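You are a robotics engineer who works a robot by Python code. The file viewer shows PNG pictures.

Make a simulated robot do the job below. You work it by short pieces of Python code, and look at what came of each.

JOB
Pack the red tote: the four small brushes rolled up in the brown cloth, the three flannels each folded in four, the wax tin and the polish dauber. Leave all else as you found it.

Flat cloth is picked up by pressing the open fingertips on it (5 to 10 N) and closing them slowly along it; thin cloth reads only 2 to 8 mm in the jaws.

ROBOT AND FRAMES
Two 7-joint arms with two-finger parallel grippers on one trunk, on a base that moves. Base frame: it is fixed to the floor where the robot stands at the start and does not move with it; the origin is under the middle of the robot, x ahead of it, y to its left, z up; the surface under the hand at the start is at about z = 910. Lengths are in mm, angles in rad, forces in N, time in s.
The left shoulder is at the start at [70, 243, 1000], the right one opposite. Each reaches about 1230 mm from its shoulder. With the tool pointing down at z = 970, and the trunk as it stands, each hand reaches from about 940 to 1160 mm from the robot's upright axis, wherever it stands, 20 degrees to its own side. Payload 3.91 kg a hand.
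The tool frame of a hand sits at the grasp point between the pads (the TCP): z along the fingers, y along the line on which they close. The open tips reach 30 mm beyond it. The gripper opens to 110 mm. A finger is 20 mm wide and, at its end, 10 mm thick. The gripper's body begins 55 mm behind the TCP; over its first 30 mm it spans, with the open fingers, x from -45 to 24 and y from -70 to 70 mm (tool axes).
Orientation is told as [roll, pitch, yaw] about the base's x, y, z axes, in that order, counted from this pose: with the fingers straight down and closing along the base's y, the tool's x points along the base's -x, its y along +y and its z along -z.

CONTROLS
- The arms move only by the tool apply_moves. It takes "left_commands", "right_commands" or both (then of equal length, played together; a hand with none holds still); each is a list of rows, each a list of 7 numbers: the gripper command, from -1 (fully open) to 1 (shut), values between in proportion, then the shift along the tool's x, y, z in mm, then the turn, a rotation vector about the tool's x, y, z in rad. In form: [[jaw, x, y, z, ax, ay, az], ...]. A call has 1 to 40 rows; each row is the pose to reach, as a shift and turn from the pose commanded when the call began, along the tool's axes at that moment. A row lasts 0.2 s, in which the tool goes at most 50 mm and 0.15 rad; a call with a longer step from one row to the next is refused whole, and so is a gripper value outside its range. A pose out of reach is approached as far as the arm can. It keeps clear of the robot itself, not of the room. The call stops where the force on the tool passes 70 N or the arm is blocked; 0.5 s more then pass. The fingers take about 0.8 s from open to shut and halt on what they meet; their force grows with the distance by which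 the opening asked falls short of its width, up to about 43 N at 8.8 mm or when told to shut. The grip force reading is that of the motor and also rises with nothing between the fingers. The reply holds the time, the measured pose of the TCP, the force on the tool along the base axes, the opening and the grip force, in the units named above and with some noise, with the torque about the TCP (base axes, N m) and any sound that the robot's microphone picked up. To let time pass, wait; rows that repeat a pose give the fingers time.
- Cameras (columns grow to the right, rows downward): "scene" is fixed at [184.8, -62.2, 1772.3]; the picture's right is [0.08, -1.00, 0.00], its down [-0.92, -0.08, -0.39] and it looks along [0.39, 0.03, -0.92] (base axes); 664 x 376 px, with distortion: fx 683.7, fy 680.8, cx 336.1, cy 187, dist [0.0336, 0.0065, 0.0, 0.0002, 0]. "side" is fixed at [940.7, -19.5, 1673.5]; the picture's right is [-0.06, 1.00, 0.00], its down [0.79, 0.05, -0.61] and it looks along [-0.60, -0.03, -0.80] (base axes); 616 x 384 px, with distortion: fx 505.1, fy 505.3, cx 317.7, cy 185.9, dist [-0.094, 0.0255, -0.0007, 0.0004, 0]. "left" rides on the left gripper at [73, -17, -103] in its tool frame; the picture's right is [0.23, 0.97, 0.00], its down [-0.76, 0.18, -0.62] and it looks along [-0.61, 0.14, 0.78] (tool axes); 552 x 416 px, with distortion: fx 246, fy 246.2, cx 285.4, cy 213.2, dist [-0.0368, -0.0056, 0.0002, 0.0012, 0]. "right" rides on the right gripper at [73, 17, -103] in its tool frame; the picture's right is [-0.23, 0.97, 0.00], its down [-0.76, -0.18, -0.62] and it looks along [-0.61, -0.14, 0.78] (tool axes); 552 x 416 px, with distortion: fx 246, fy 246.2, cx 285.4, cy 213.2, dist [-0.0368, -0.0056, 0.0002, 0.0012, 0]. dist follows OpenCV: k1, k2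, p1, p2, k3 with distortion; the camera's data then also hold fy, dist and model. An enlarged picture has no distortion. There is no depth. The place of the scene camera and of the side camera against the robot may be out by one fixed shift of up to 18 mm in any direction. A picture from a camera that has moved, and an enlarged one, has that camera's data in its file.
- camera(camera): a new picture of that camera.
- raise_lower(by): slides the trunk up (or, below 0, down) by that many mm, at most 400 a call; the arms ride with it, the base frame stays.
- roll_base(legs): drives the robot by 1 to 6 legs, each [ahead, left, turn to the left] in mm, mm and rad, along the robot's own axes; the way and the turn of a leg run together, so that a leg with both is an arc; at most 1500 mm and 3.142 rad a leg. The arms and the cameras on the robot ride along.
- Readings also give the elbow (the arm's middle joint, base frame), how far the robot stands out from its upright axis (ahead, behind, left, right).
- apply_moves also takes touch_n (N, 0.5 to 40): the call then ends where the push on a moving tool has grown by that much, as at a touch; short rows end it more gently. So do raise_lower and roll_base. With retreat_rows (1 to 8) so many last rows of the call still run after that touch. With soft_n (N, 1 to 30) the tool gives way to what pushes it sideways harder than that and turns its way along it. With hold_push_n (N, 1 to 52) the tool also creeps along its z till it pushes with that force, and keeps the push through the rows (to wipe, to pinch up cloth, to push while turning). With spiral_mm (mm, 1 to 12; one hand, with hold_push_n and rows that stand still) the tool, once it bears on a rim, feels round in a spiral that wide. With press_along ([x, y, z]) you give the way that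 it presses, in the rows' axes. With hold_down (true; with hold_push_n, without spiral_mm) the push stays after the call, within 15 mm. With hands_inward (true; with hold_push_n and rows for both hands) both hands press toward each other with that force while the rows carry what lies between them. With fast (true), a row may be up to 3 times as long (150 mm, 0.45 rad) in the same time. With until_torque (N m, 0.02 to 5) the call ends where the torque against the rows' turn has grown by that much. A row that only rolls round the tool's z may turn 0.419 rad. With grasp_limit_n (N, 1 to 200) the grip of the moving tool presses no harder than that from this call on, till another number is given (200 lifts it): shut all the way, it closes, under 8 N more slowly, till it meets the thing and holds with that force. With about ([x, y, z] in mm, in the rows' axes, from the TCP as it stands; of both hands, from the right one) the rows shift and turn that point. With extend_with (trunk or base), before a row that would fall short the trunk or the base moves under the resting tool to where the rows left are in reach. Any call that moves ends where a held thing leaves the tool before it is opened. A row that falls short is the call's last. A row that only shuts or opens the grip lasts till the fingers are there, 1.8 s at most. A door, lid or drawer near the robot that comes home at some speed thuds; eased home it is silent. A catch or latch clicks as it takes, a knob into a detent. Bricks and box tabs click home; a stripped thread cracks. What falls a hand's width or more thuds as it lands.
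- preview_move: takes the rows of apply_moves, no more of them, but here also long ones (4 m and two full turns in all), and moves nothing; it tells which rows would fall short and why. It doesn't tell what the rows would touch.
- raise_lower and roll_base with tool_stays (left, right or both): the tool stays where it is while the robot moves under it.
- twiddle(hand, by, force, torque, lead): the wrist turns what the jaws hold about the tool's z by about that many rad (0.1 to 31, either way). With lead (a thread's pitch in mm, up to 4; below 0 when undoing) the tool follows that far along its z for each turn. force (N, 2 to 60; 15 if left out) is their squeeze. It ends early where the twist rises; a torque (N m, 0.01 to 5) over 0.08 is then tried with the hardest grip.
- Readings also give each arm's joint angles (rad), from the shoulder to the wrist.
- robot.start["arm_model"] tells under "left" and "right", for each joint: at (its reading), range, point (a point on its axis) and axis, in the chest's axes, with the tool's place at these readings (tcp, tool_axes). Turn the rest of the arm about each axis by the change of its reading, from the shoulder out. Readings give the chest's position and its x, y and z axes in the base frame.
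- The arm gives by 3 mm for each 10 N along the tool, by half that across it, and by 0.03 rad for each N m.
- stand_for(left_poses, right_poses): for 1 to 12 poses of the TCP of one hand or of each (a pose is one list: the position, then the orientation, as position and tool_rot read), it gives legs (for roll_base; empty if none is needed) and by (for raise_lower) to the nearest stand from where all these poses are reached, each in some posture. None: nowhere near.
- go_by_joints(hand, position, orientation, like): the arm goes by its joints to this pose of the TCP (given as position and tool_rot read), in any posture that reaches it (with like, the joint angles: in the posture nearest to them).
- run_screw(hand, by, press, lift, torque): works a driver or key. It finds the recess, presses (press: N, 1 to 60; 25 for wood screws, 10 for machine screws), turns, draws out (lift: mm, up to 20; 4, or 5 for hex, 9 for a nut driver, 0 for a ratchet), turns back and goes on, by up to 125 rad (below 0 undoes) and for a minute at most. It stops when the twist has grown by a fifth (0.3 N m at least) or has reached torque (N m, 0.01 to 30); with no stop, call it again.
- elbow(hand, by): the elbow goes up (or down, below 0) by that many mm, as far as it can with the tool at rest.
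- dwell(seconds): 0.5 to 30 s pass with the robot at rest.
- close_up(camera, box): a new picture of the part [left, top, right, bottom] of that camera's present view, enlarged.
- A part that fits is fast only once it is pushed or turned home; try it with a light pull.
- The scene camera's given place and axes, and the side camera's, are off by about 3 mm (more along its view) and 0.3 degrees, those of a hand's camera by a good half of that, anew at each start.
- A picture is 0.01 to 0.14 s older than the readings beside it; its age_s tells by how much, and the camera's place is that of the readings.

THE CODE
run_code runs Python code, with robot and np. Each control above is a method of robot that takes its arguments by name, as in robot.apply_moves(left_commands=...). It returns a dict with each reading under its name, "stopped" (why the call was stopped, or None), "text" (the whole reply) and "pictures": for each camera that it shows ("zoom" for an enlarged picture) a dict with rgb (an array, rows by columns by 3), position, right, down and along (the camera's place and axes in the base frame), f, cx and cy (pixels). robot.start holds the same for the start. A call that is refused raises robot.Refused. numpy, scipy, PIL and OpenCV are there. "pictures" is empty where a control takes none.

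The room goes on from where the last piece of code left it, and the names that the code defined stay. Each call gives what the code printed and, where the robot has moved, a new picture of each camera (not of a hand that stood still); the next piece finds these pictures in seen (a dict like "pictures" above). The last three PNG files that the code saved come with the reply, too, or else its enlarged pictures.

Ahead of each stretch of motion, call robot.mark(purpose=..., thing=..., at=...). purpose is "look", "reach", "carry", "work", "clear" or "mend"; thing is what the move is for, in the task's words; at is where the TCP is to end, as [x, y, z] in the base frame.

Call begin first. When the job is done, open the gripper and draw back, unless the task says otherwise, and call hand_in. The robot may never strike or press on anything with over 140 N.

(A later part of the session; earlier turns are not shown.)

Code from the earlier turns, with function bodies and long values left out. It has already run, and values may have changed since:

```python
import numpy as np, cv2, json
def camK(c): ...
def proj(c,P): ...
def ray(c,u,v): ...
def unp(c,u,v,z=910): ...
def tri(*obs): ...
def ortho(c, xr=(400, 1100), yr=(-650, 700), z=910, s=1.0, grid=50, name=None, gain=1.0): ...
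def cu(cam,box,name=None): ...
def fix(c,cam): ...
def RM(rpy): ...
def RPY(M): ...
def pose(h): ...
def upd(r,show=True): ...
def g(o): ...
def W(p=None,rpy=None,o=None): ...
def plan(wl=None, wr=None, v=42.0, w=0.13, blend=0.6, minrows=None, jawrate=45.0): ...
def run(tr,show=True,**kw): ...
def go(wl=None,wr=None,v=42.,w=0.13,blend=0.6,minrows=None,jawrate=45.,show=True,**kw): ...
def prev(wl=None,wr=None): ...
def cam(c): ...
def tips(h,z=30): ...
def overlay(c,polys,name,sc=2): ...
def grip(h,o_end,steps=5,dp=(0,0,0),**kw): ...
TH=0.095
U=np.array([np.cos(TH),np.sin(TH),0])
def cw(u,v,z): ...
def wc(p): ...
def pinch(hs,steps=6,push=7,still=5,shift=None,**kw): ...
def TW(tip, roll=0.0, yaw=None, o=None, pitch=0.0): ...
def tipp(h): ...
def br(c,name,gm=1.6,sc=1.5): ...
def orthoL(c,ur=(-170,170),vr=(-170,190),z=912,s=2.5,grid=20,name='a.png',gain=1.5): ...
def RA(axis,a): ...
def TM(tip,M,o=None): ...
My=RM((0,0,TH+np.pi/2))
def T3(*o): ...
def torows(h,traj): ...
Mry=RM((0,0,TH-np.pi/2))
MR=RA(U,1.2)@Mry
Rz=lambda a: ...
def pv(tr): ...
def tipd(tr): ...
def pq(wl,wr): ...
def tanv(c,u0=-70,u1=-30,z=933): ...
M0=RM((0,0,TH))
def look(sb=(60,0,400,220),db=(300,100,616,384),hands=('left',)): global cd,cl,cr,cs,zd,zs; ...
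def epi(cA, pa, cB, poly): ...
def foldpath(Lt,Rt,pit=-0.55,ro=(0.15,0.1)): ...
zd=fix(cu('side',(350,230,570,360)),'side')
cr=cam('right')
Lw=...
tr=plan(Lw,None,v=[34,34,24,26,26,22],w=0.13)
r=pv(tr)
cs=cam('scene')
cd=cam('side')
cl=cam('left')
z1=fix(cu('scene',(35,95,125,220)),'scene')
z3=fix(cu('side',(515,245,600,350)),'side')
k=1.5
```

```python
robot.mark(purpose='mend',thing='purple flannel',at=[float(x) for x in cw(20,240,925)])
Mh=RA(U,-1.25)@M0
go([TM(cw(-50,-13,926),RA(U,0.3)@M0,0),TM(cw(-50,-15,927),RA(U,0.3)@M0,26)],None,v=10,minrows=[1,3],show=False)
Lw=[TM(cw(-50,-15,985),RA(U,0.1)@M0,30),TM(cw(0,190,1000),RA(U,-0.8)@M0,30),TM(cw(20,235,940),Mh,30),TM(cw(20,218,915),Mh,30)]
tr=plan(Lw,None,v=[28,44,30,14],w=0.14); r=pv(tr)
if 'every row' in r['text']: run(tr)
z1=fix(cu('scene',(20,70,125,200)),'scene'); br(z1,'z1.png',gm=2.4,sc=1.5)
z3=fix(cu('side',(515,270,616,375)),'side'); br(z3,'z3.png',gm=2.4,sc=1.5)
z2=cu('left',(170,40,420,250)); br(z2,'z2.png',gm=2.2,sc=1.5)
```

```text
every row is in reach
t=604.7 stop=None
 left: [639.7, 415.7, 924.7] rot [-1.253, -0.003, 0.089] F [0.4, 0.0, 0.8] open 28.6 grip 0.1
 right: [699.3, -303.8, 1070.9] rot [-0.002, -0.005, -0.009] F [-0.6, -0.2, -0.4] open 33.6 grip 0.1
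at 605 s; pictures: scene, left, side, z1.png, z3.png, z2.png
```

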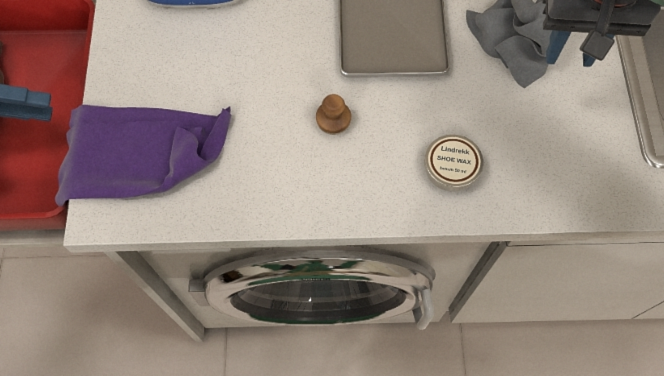

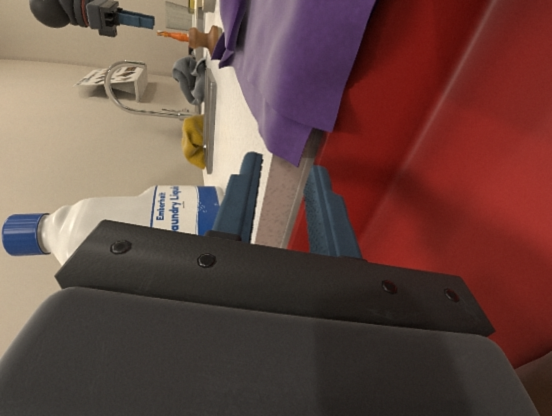

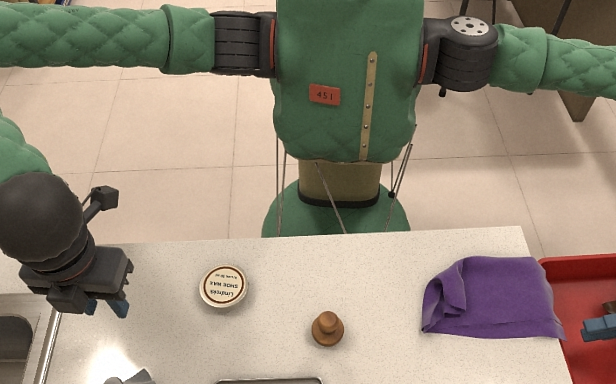

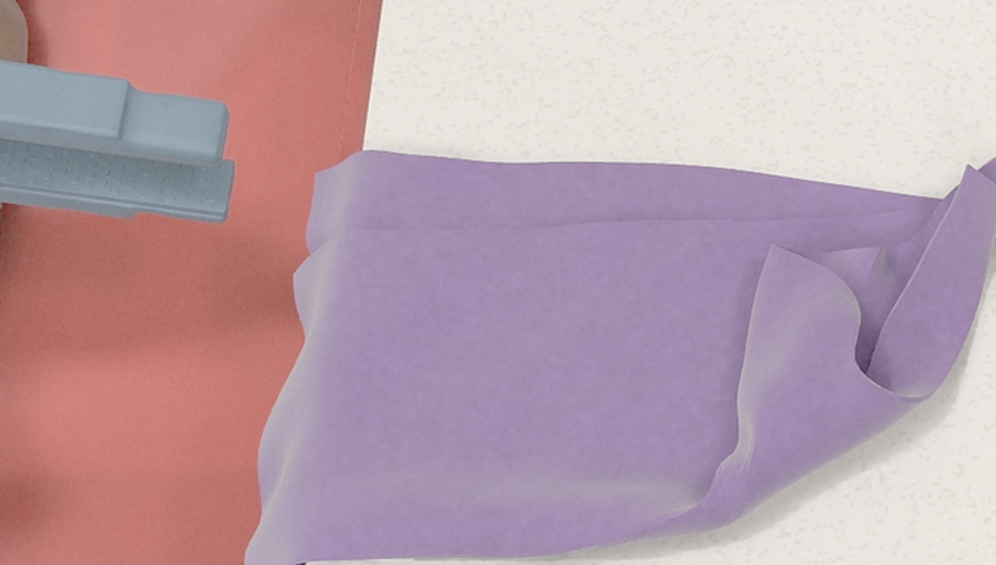

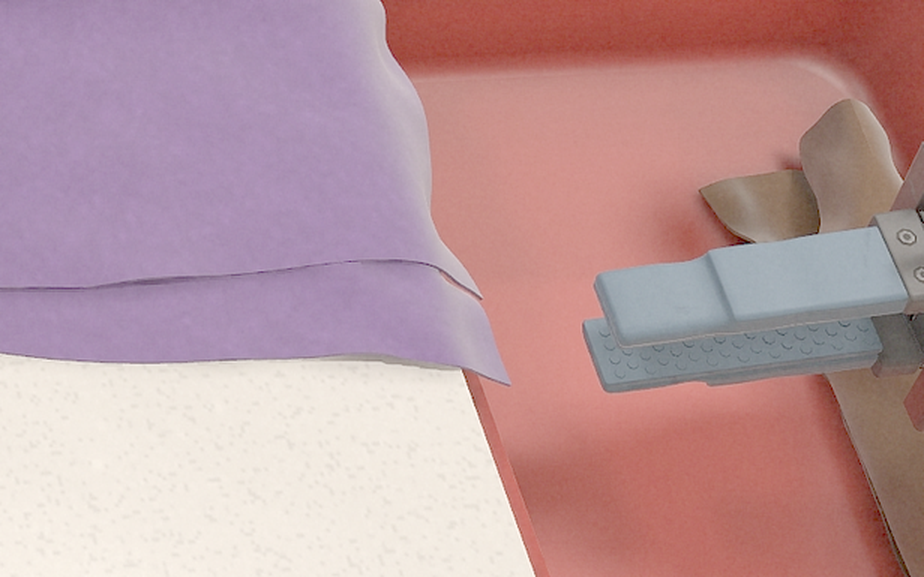

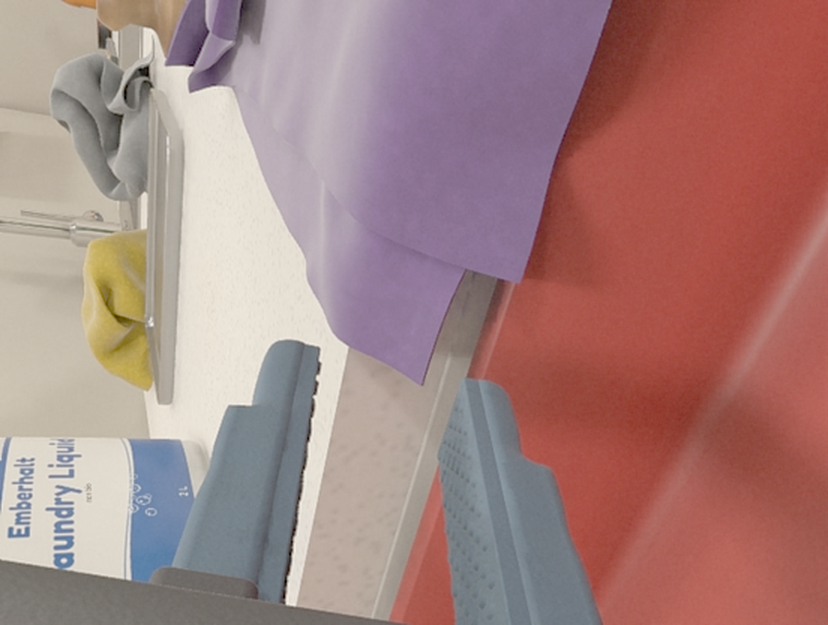

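```python
k=1.5
print('lower',T3((z2,423/k,385/k),(z3,511/k,386/k),(z1,315/k,173/k)))
print('upper',T3((z2,522/k,283/k),(z3,482/k,298/k),(z1,294/k,275/k)))
z4=fix(cu('scene',(180,90,250,160)),'scene'); br(z4,'z1.png',gm=2.4,sc=1.5)
z5=fix(cu('side',(405,270,475,345)),'side'); br(z5,'z3.png',gm=2.4,sc=1.5)
```

```text
lower (array([ 30.4, 196.8, 895.9]), array([0.8, 1.3, 1.1]))
upper (array([ -1.3, 204.1, 883.1]), array([0.8, 0.7, 1.3]))
at 605 s; pictures: z1.png, z3.png
```

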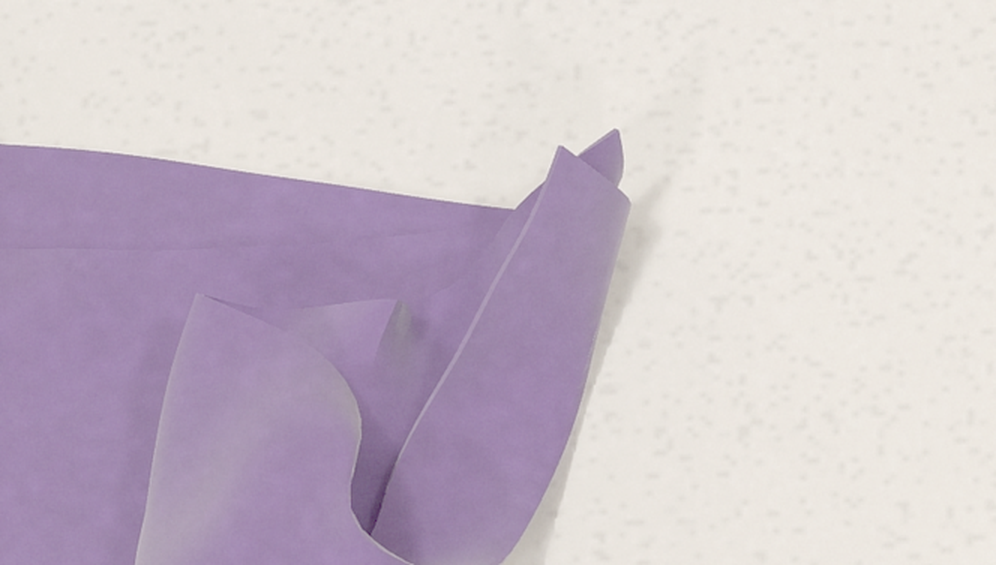

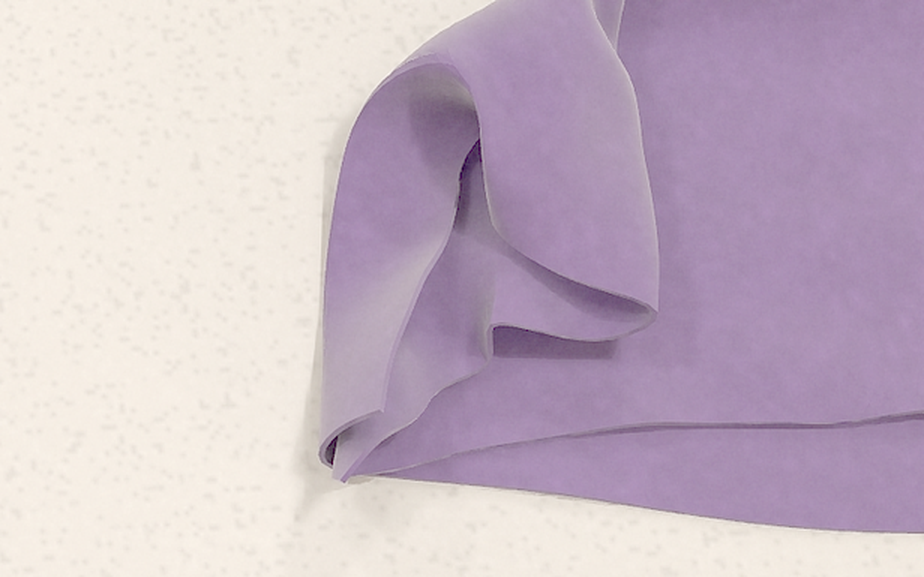

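```python
robot.mark(purpose='mend',thing='purple flannel',at=[float(x) for x in cw(22,209,918)])
go([TM(cw(22,203,905),Mh,29),TM(cw(22,182,904.5),Mh,29)],None,v=9,touch_n=5,show=True)
go([TM(cw(22,181,909),Mh,0)],None,minrows=3)
z2=cu('left',(200,60,400,240)); br(z2,'z2.png',gm=2.2,sc=1.2)
z3=fix(cu('side',(515,290,616,375)),'side'); br(z3,'z3.png',gm=2.4,sc=1.2)
```

```text
t=606.8 stop=None
 left: [642.6, 381.0, 913.9] rot [-1.255, -0.002, 0.098] F [0.4, 0.0, 0.2] open 28.6 grip 0.0
 right: [699.3, -303.7, 1070.9] rot [-0.002, -0.005, -0.009] F [-0.4, -0.3, -0.4] open 33.6 grip 0.1
t=608.1 stop=None
 left: [643.1, 380.0, 920.8] rot [-1.257, 0.0, 0.093] F [0.1, 2.3, 9.1] open 1.9 grip 38.4
 right: [699.1, -303.6, 1070.8] rot [-0.002, -0.005, -0.009] F [-0.6, -0.3, -0.6] open 33.6 grip 0.0
at 608 s; pictures: scene, left, side, z2.png, z3.png
```

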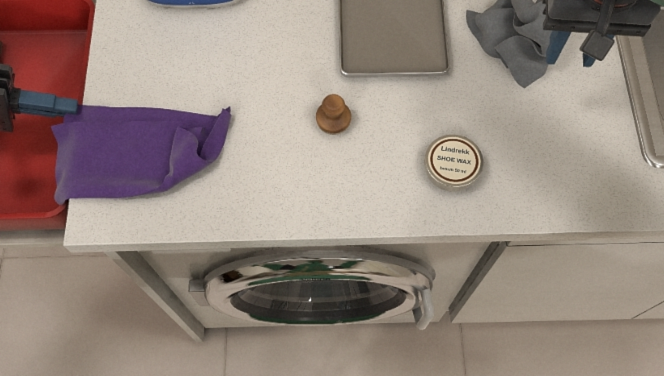

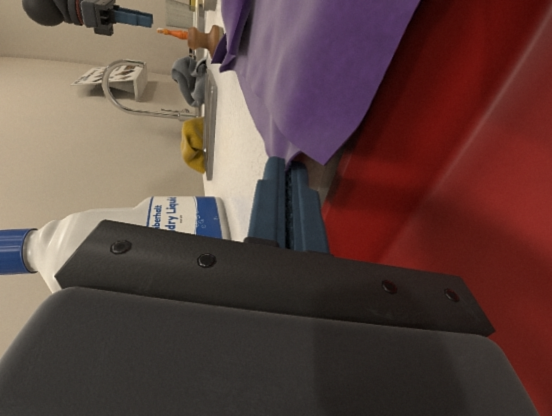

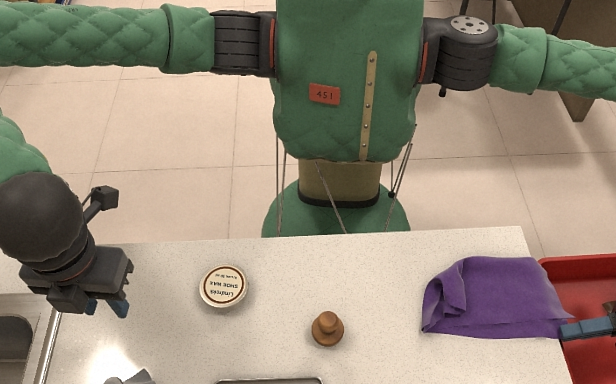

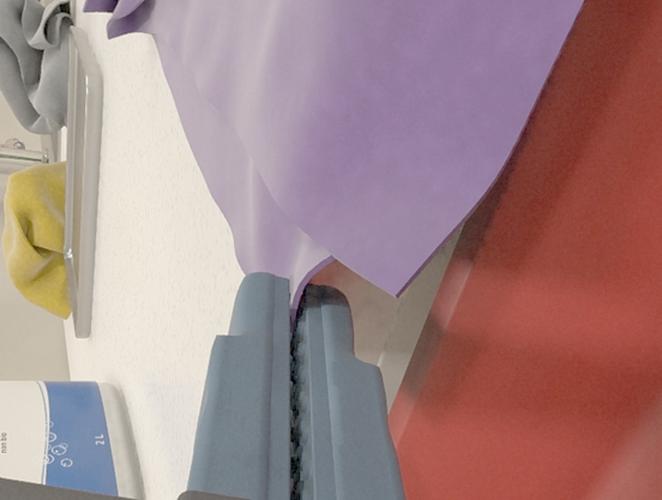

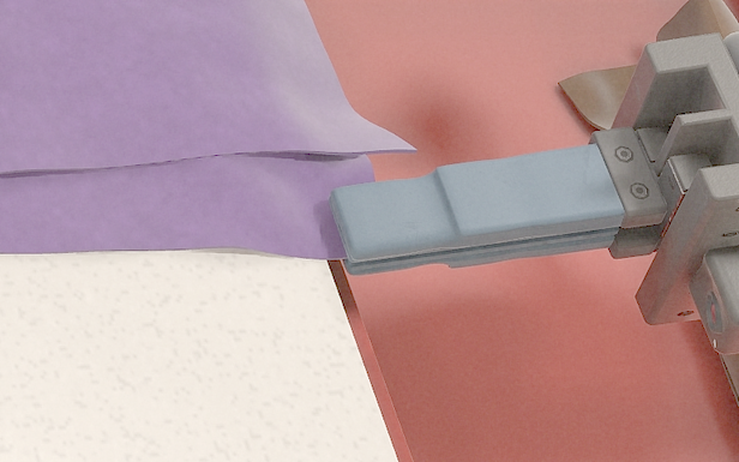

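```python
robot.mark(purpose='mend',thing='purple flannel',at=[float(x) for x in cw(-60,90,1318)])
Lw=[TM(cw(22,184,945),RA(U,-1.1)@M0,0),TM(cw(-10,130,1120),RA(U,-0.6)@RM((0,0,TH+0.7)),0),TM(cw(-60,85,1290),RA(U,-0.3)@My,0)]
Rw=[TW((690,-290,1055),yaw=-0.1,o=34),TM((640,-170,1075),RA(U,0.5)@RM((0,0,TH-0.8)),36),TM(cw(-62,-125,1075),MR,38)]
tr=plan(Lw,Rw,v=[20,40,40],w=0.14); r=pv(tr)
if 'every row' in r['text']: run(tr)
look(sb=(20,0,260,190),db=(400,80,616,340),hands=('right','left'))
```

```text
every row is in reach
t=612.7 stop=None
 left: [572.8, 252.5, 1314.5] rot [0.005, 0.292, 1.669] F [0.0, 0.0, -0.1] open 1.9 grip 38.4
 right: [592.5, 7.9, 1086.7] rot [0.005, 1.199, -1.466] F [1.2, -0.6, 2.5] open 36.6 grip 0.0
at 613 s; pictures: scene, right, left, side, zd.png, zr.png, zl.png
```

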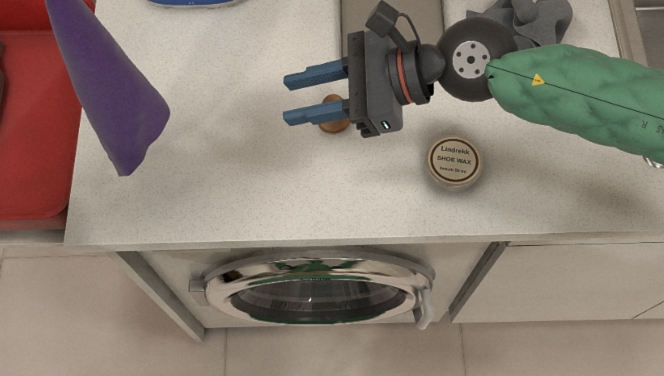

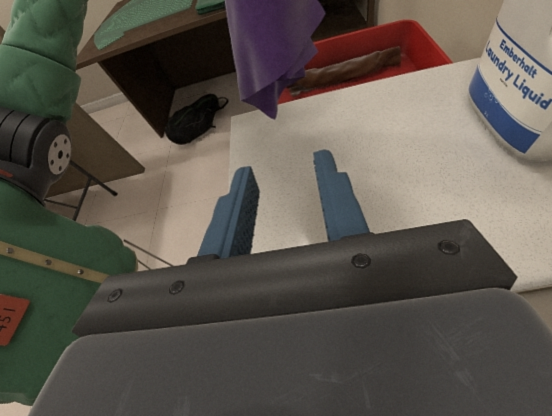

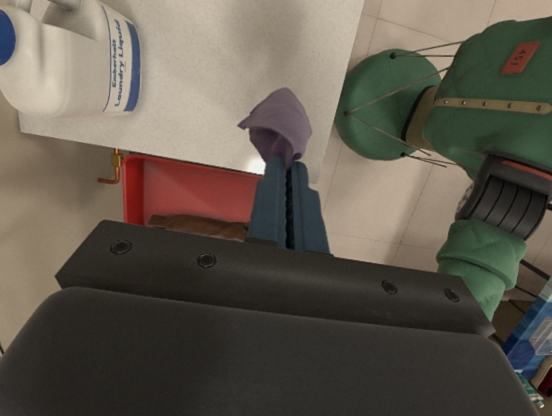

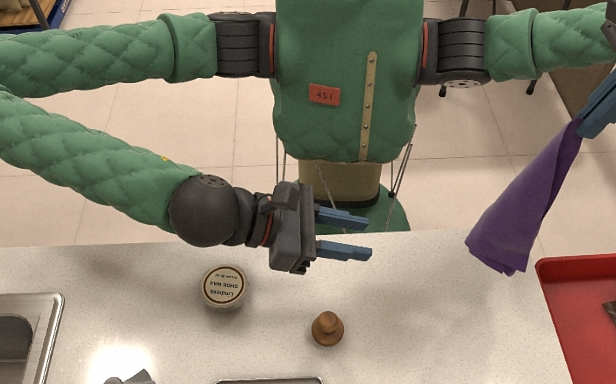

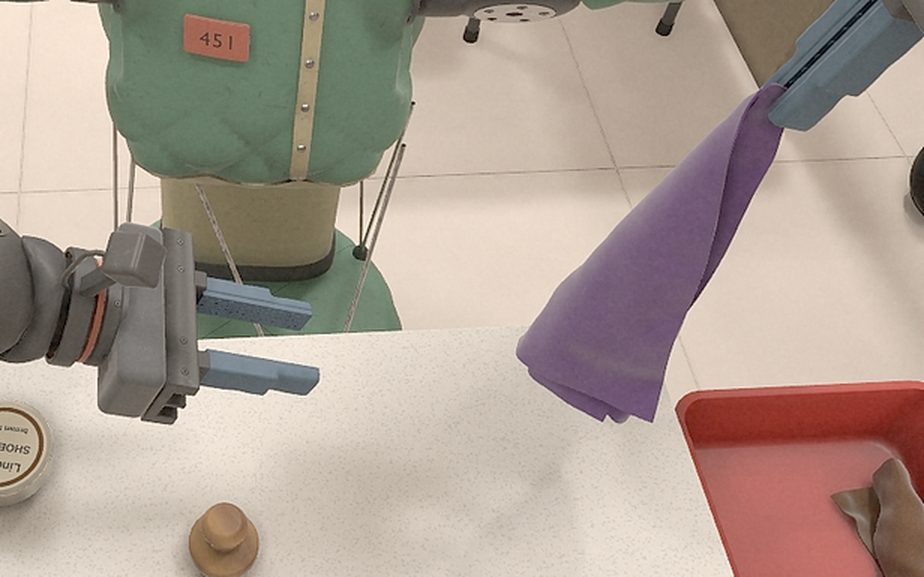

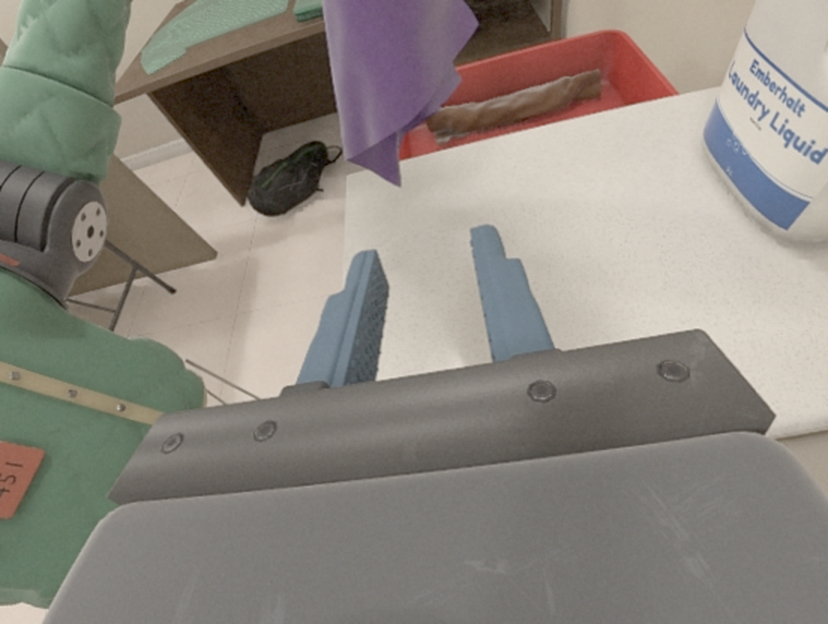

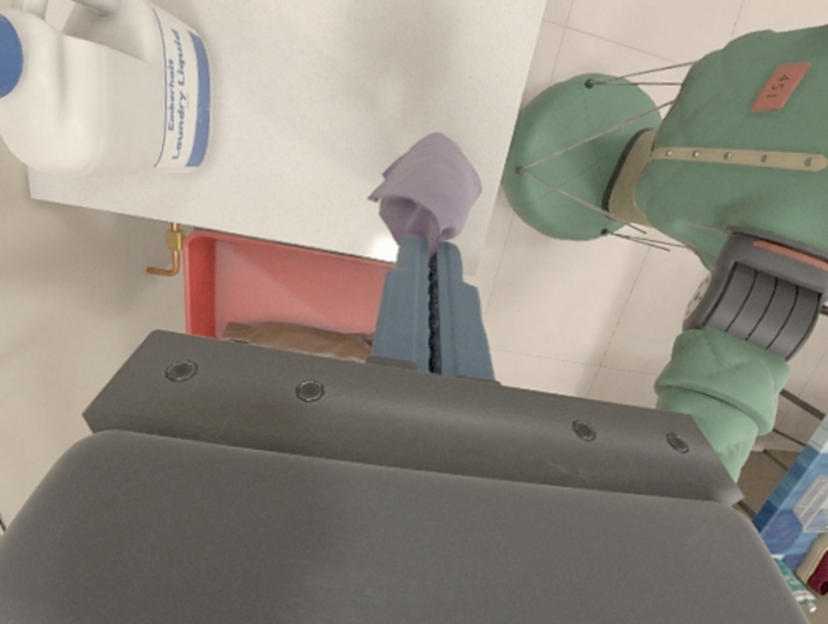

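```python
k=1.5
Pc=T3((zd,653/k,421/k),(cr,478/k,25/k),(cl,369/k,197/k)); print(Pc,np.linalg.norm(Pc[0]-wc(tipp('left'))))
print('hem',epi(cr,(455,68),zd,[(653,421),(620,408),(580,388),(517,355)]), epi(cr,(420,105),zd,[(653,421),(620,408),(580,388),(517,355)]))
z3=cu('left',(230,75,335,180)); br(z3,'z3.png',gm=1.8,sc=1.2)
z2=cu('right',(200,0,340,135)); br(z2,'z2.png',gm=1.8,sc=1.2)
```

```text
(array([ -14.4,   81.1, 1065.4]), array([2.7, 2.4, 4. ])) 225.08811607901458
hem (array([ -34.3,   56.2, 1054.4]), array([0., 0.]), array([601., 398.])) (array([ -61.8,   14. , 1058. ]), array([0.1, 0.1]), array([528., 361.]))
at 617 s; pictures: z3.png, z2.png
```

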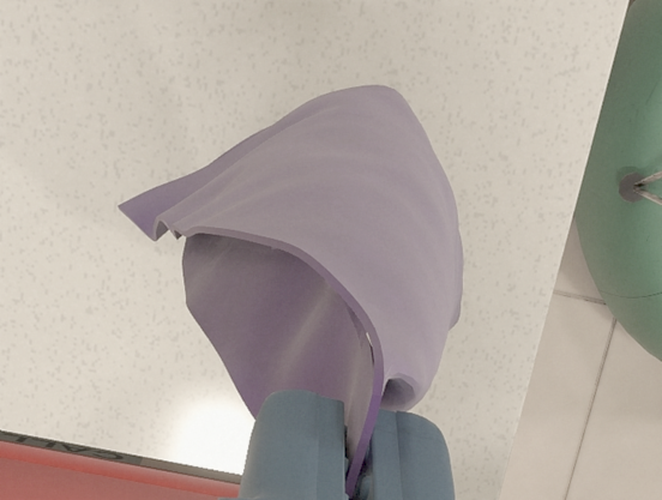

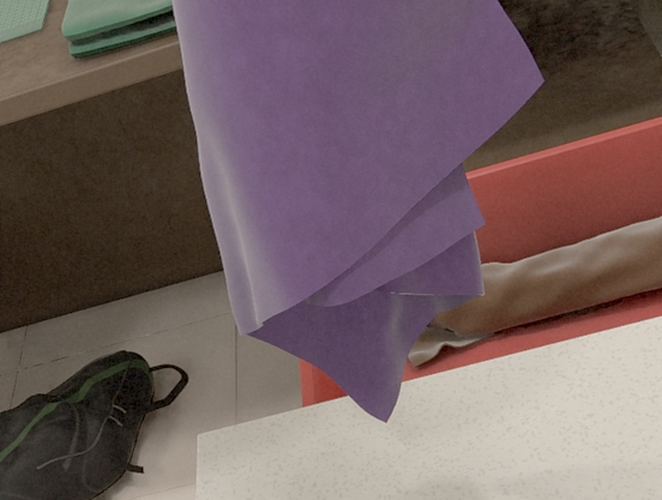

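```python
robot.mark(purpose='mend',thing='purple flannel',at=[float(x) for x in cw(-50,-70,1085)])
MRb=Rz(0.2)@RA(U,1.25)@Mry
Lw=[TM(cw(-45,80,1288),RA(U,-0.3)@RM((0,0,TH+0.5)),0),TM(cw(-35,75,1285),RA(U,-0.3)@RM((0,0,TH-0.55)),0)]
Rw=[TM(cw(-55,-90,1080),Rz(0.1)@MR,32),TM(cw(-48,-45,1082),MRb,30)]
tr=plan(Lw,Rw,v=30,w=0.14); r=pv(tr)
if 'every row' in r['text']: run(tr)
look(sb=(40,0,280,190),db=(400,80,616,340),hands=('right','left'))
```

```text
every row is in reach
t=621.1 stop=None
 left: [598.2, 249.3, 1314.5] rot [-0.258, -0.157, -0.44] F [0.1, 0.0, 0.1] open 1.9 grip 38.6
 right: [605.7, 93.1, 1090.9] rot [-0.005, 1.248, -1.285] F [1.1, -0.1, 2.9] open 30.6 grip 0.0
at 621 s; pictures: scene, right, left, side, zd.png, zr.png, zl.png
```

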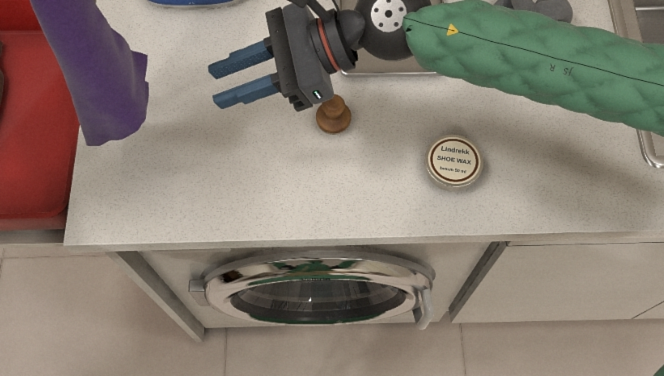

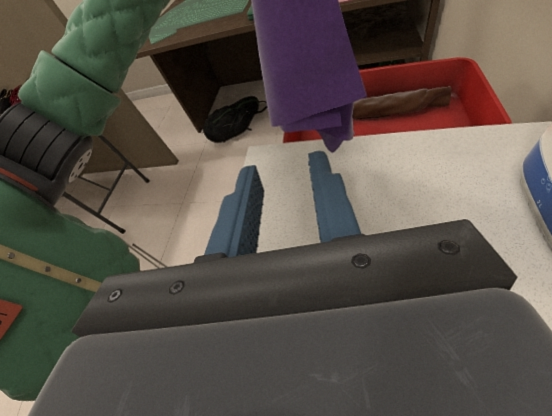

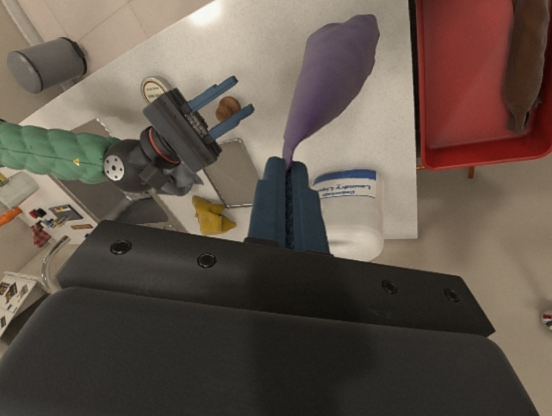

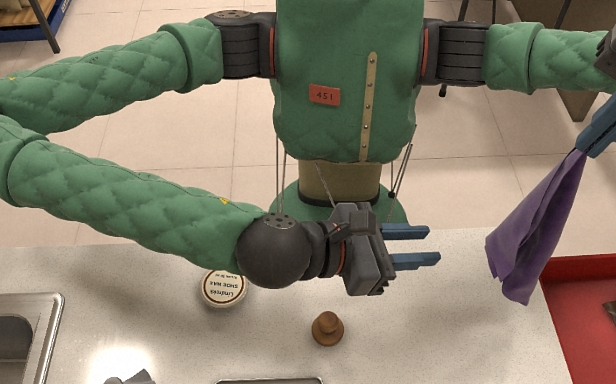

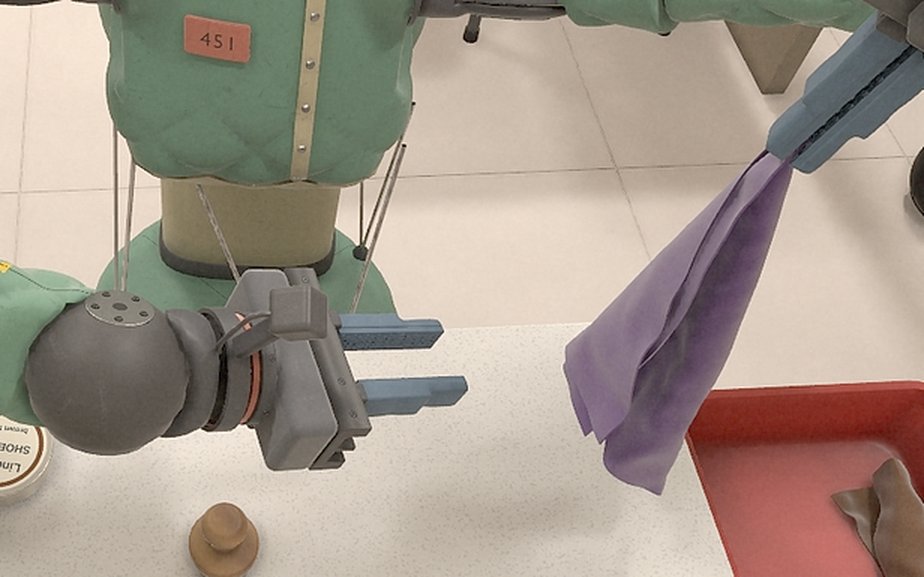

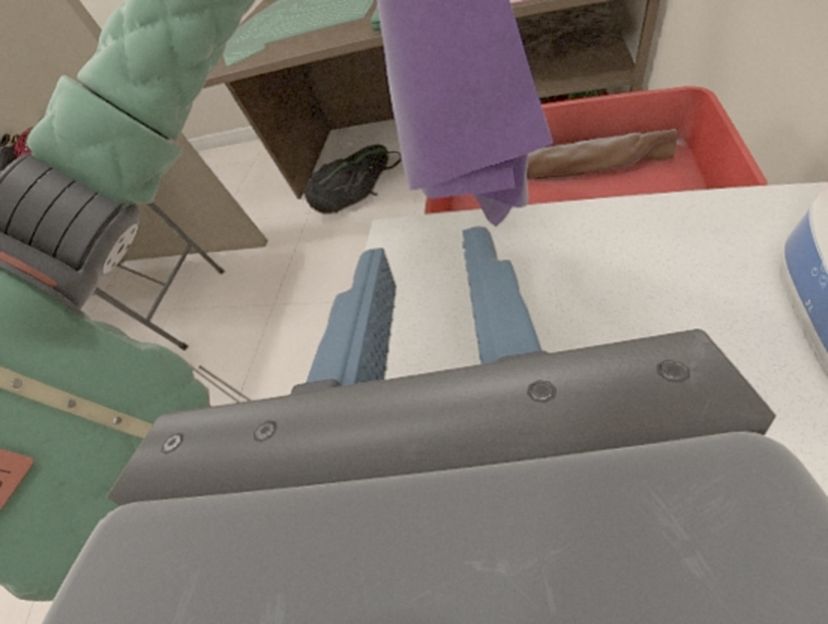

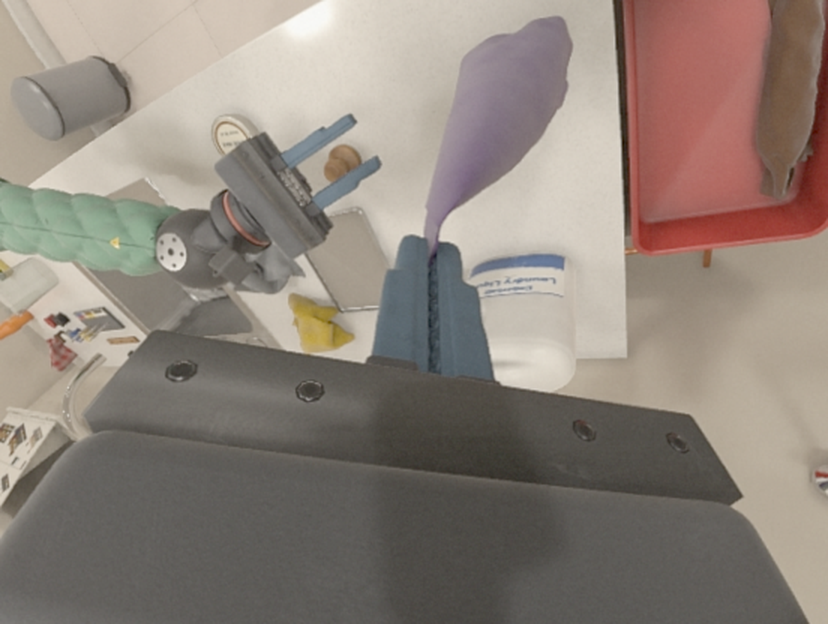

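```python
import time
time.sleep(3)
z1=fix(cu('scene',(70,20,200,150)),'scene'); br(z1,'z1.png',gm=1.8,sc=1.5)
z2=cu('right',(240,20,410,170)); br(z2,'z2.png',gm=1.8,sc=1.5)
z3=fix(cu('side',(465,200,575,315)),'side'); br(z3,'z3.png',gm=1.8,sc=1.5)
```

```text
at 622 s; pictures: z1.png, z2.png, z3.png
```

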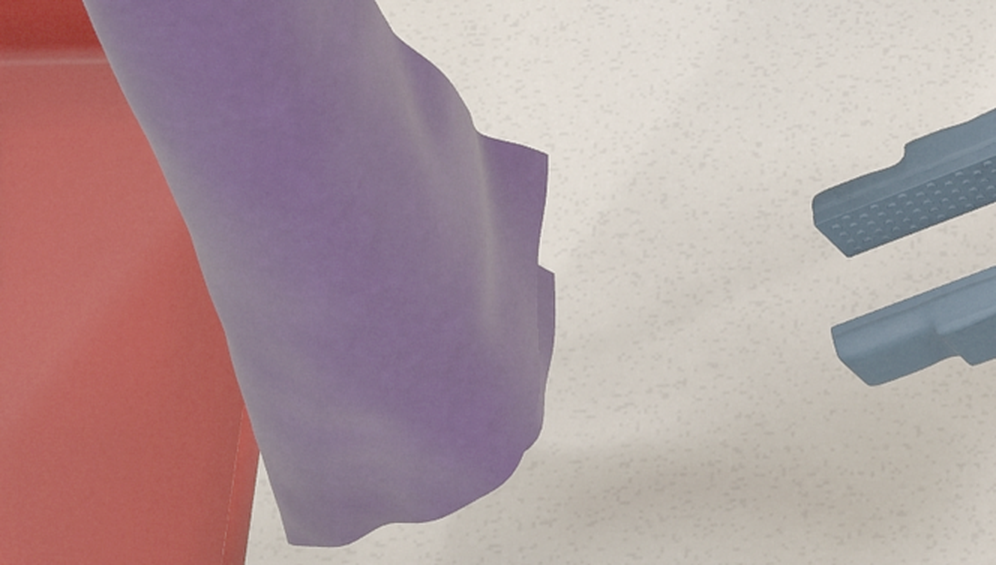

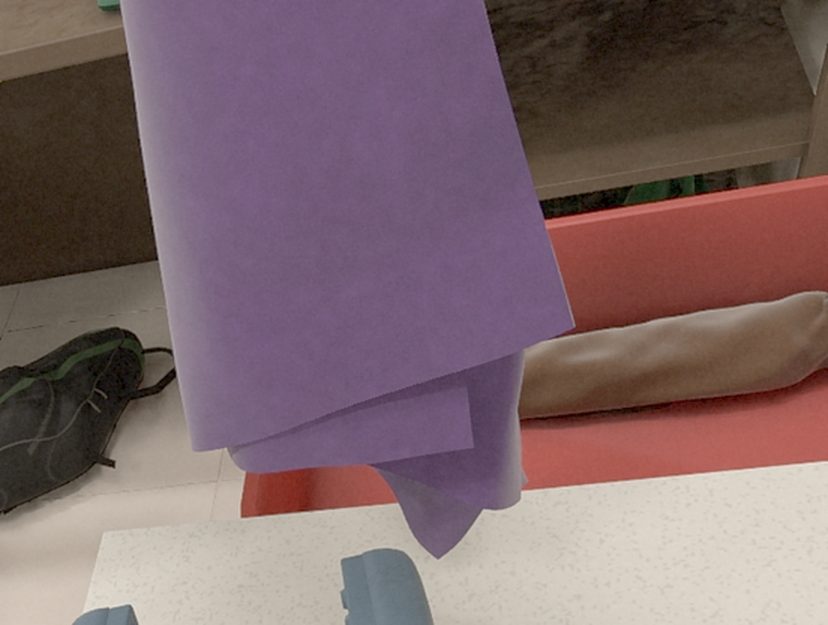

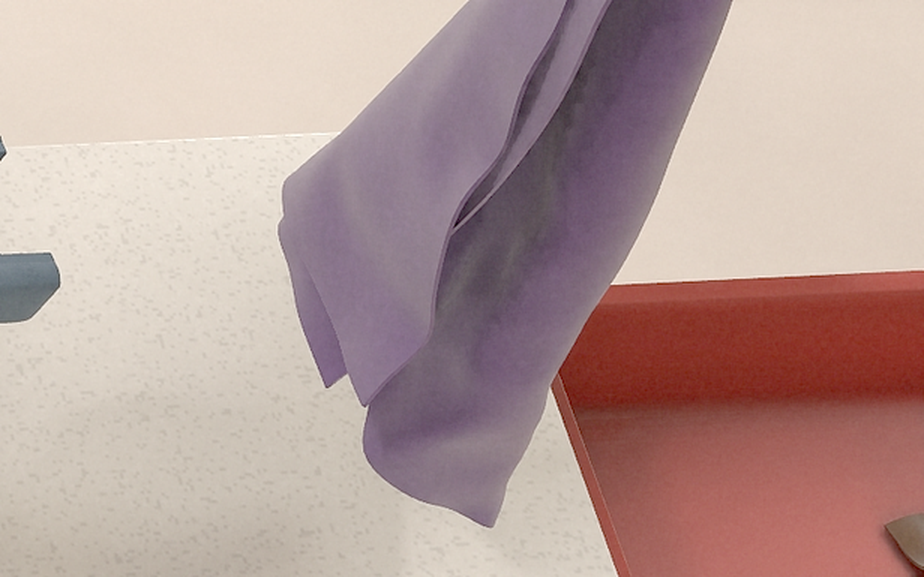

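```python
k=1.5
Pc=T3((z1,548/k,155/k),(z2,574/k,327/k),(z3,364/k,406/k));print(Pc)
print(T3((z1,555/k,272/k),(z2,473/k,447/k),(z3,327/k,387/k)))
vert=[(364,406),(400,368),(430,335),(440,265),(455,212),(505,150),(530,75)]
for p in ((555,275),(530,165),(500,50)): print('up edge',epi(z2,p,z3,vert))
for p in ((500,352),(430,378),(300,425)): print('hem',epi(z2,p,z3,[(364,406),(340,345),(310,280),(285,210),(290,180)]))
for yw in (0.8,1.0,1.2):
    Mq=Rz(yw)@RA(U,1.15)@Mry; tp=cw(*(Pc[0]+[-12,2,9]))
    print(yw,pq(None,[TM(tp-50*Mq[:,2],Mq),TM(tp,Mq)]))
```

```text
(array([   4.2,   41.5, 1068.6]), array([0.7, 0.8, 0.7]))
(array([ -16.1,   44.7, 1039.7]), array([0.6, 0.8, 0.7]))
up edge (array([   0. ,   47.8, 1075.2]), array([0.1, 0.1]), array([388., 381.]))
up edge (array([  -4.8,   55.1, 1092.7]), array([0., 0.]), array([430., 333.]))
up edge (array([ -10.1,   52.2, 1113.3]), array([0., 0.]), array([438., 277.]))
hem (array([ -10.4,   43.7, 1062.7]), array([0.1, 0.1]), array([349., 368.]))
hem (array([ -25.1,   43.7, 1058.8]), array([0., 0.]), array([332., 327.]))
hem (array([ -54.9,   44.1, 1050.4]), array([0.1, 0.1]), array([299., 249.]))
0.8 every row is in reach
1.0 every row is in reach
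1.2 every row is in reach
at 622 s; pictures: scene, side
```

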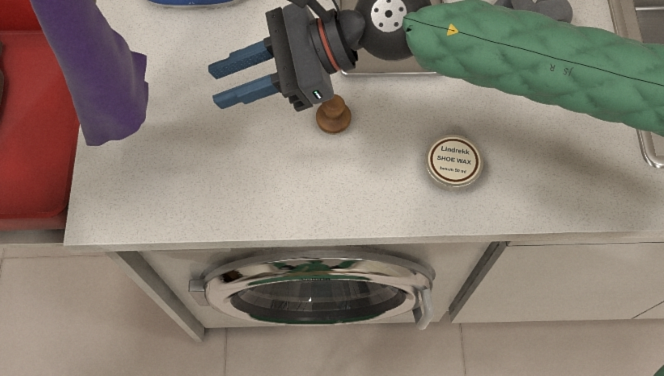

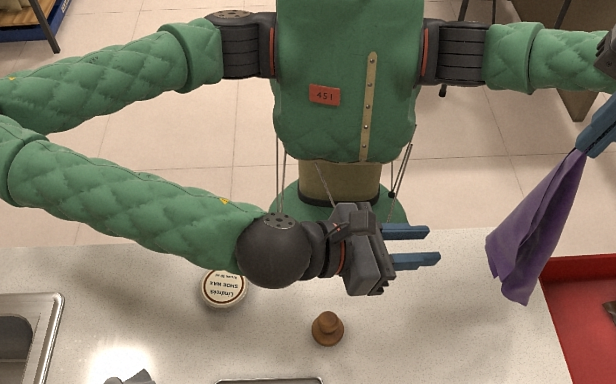

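```python
robot.mark(purpose='mend',thing='purple flannel',at=[float(x) for x in cw(-25,15,1100)])
MRb=Rz(1.0)@RA(U,1.15)@Mry; d=MRb[:,2]
tp=cw(-80,46,1076)
Lw=[TM(cw(-108,75,1285),RA(U,-0.3)@RM((0,0,TH-0.6)),0),TM(cw(-108,75,1285),RA(U,-0.3)@RM((0,0,TH-0.6)),0)]
Rw=[TM(cw(-35,-25,1090),Rz(0.7)@RA(U,1.2)@Mry,28),TM(tp-52*d,MRb,28)]
tr=plan(Lw,Rw,v=22,w=0.13); r=pv(tr)
if 'every row' in r['text']: run(tr)
time.sleep(2)
z1=fix(cu('scene',(60,70,190,200)),'scene'); br(z1,'z1.png',gm=1.8,sc=1.5)
z2=cu('right',(170,30,370,210)); br(z2,'z2.png',gm=1.8,sc=1.5)
z3=fix(cu('side',(445,160,555,275)),'side'); br(z3,'z3.png',gm=1.8,sc=1.5)
```

```text
every row is in reach
t=624.0 stop=None
 left: [525.1, 242.8, 1312.6] rot [-0.246, -0.167, -0.48] F [-0.2, 0.6, -0.1] open 1.9 grip 37.9
 right: [623.2, 173.2, 1109.7] rot [-0.004, 1.155, -0.471] F [-0.2, 1.5, 2.6] open 27.6 grip 0.0
at 627 s; pictures: scene, right, left, side, z1.png, z2.png, z3.png
```

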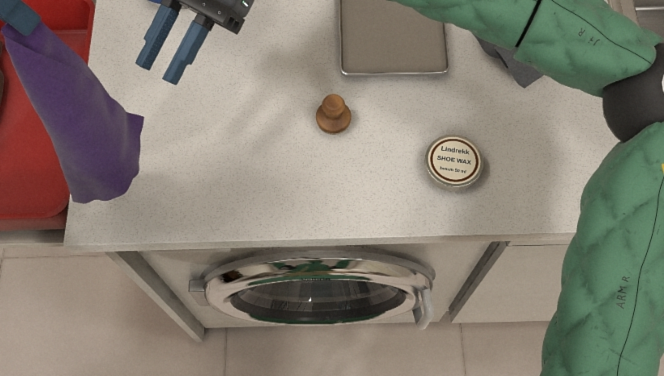

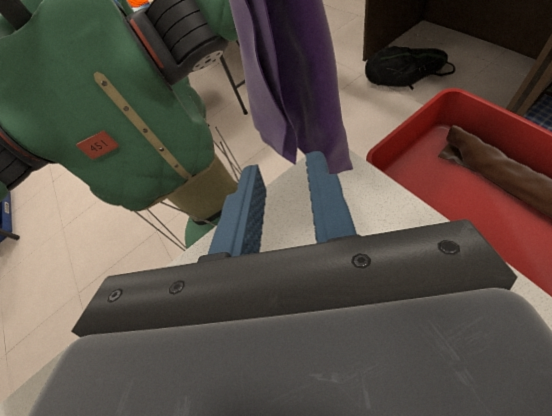

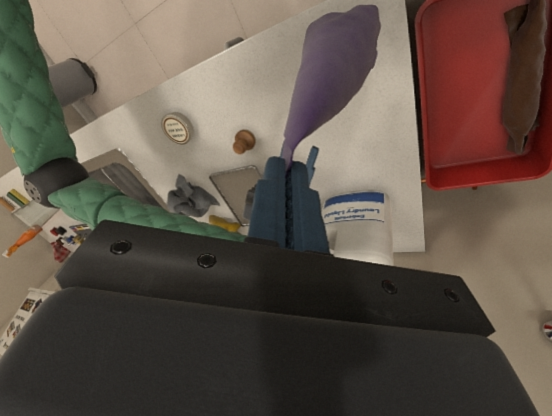

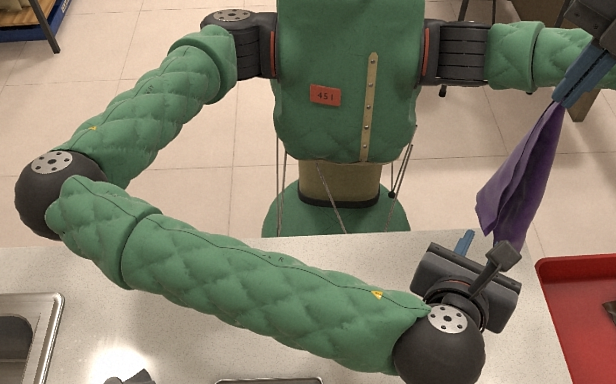

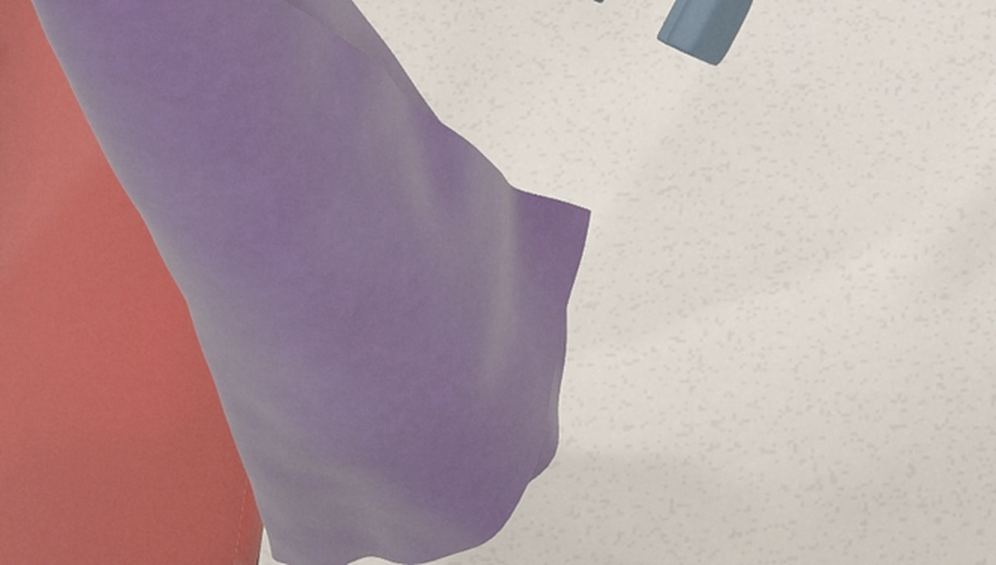

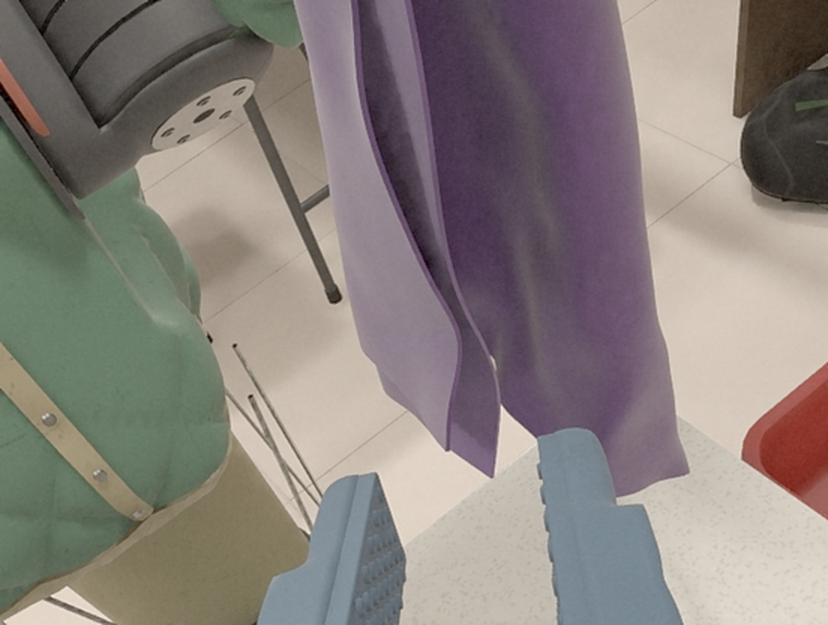

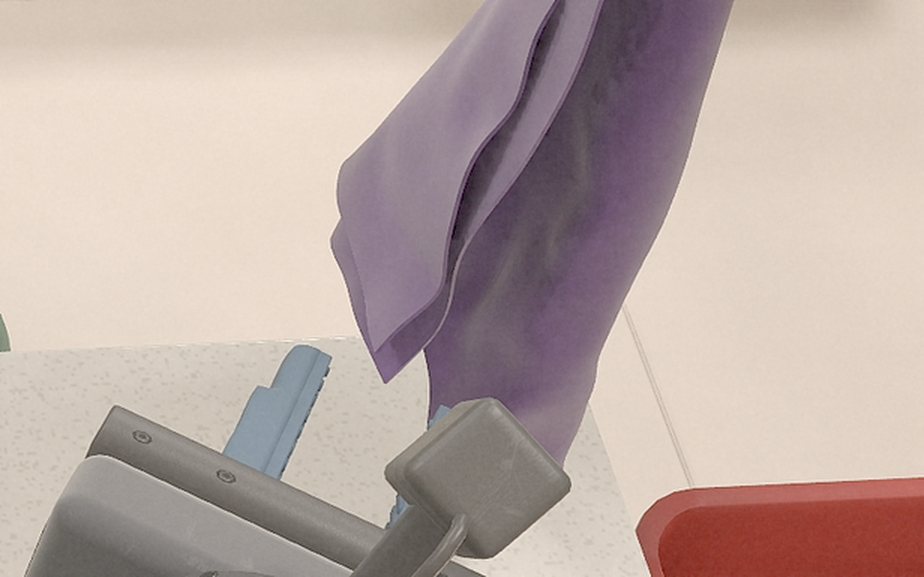

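```python
import inspect
print(T3((z1,591/1.5,211/1.5),(z2,448/1.5,450/1.5),(z3,374/1.5,357/1.5)))
print(wc(tipp('right')), wc(tipp('left')))
br(z1,'z1.png',1.0,1.5); br(z2,'z2.png',1.0,1.5); br(z3,'z3.png',1.0,1.5)
```

```text
(array([ -79.4,   35.6, 1064.4]), array([1.4, 1.5, 2.6]))
[ -40.5   20.5 1097.6] [-108.3   75.7 1283.9]
at 627 s; pictures: z1.png, z2.png, z3.png
```

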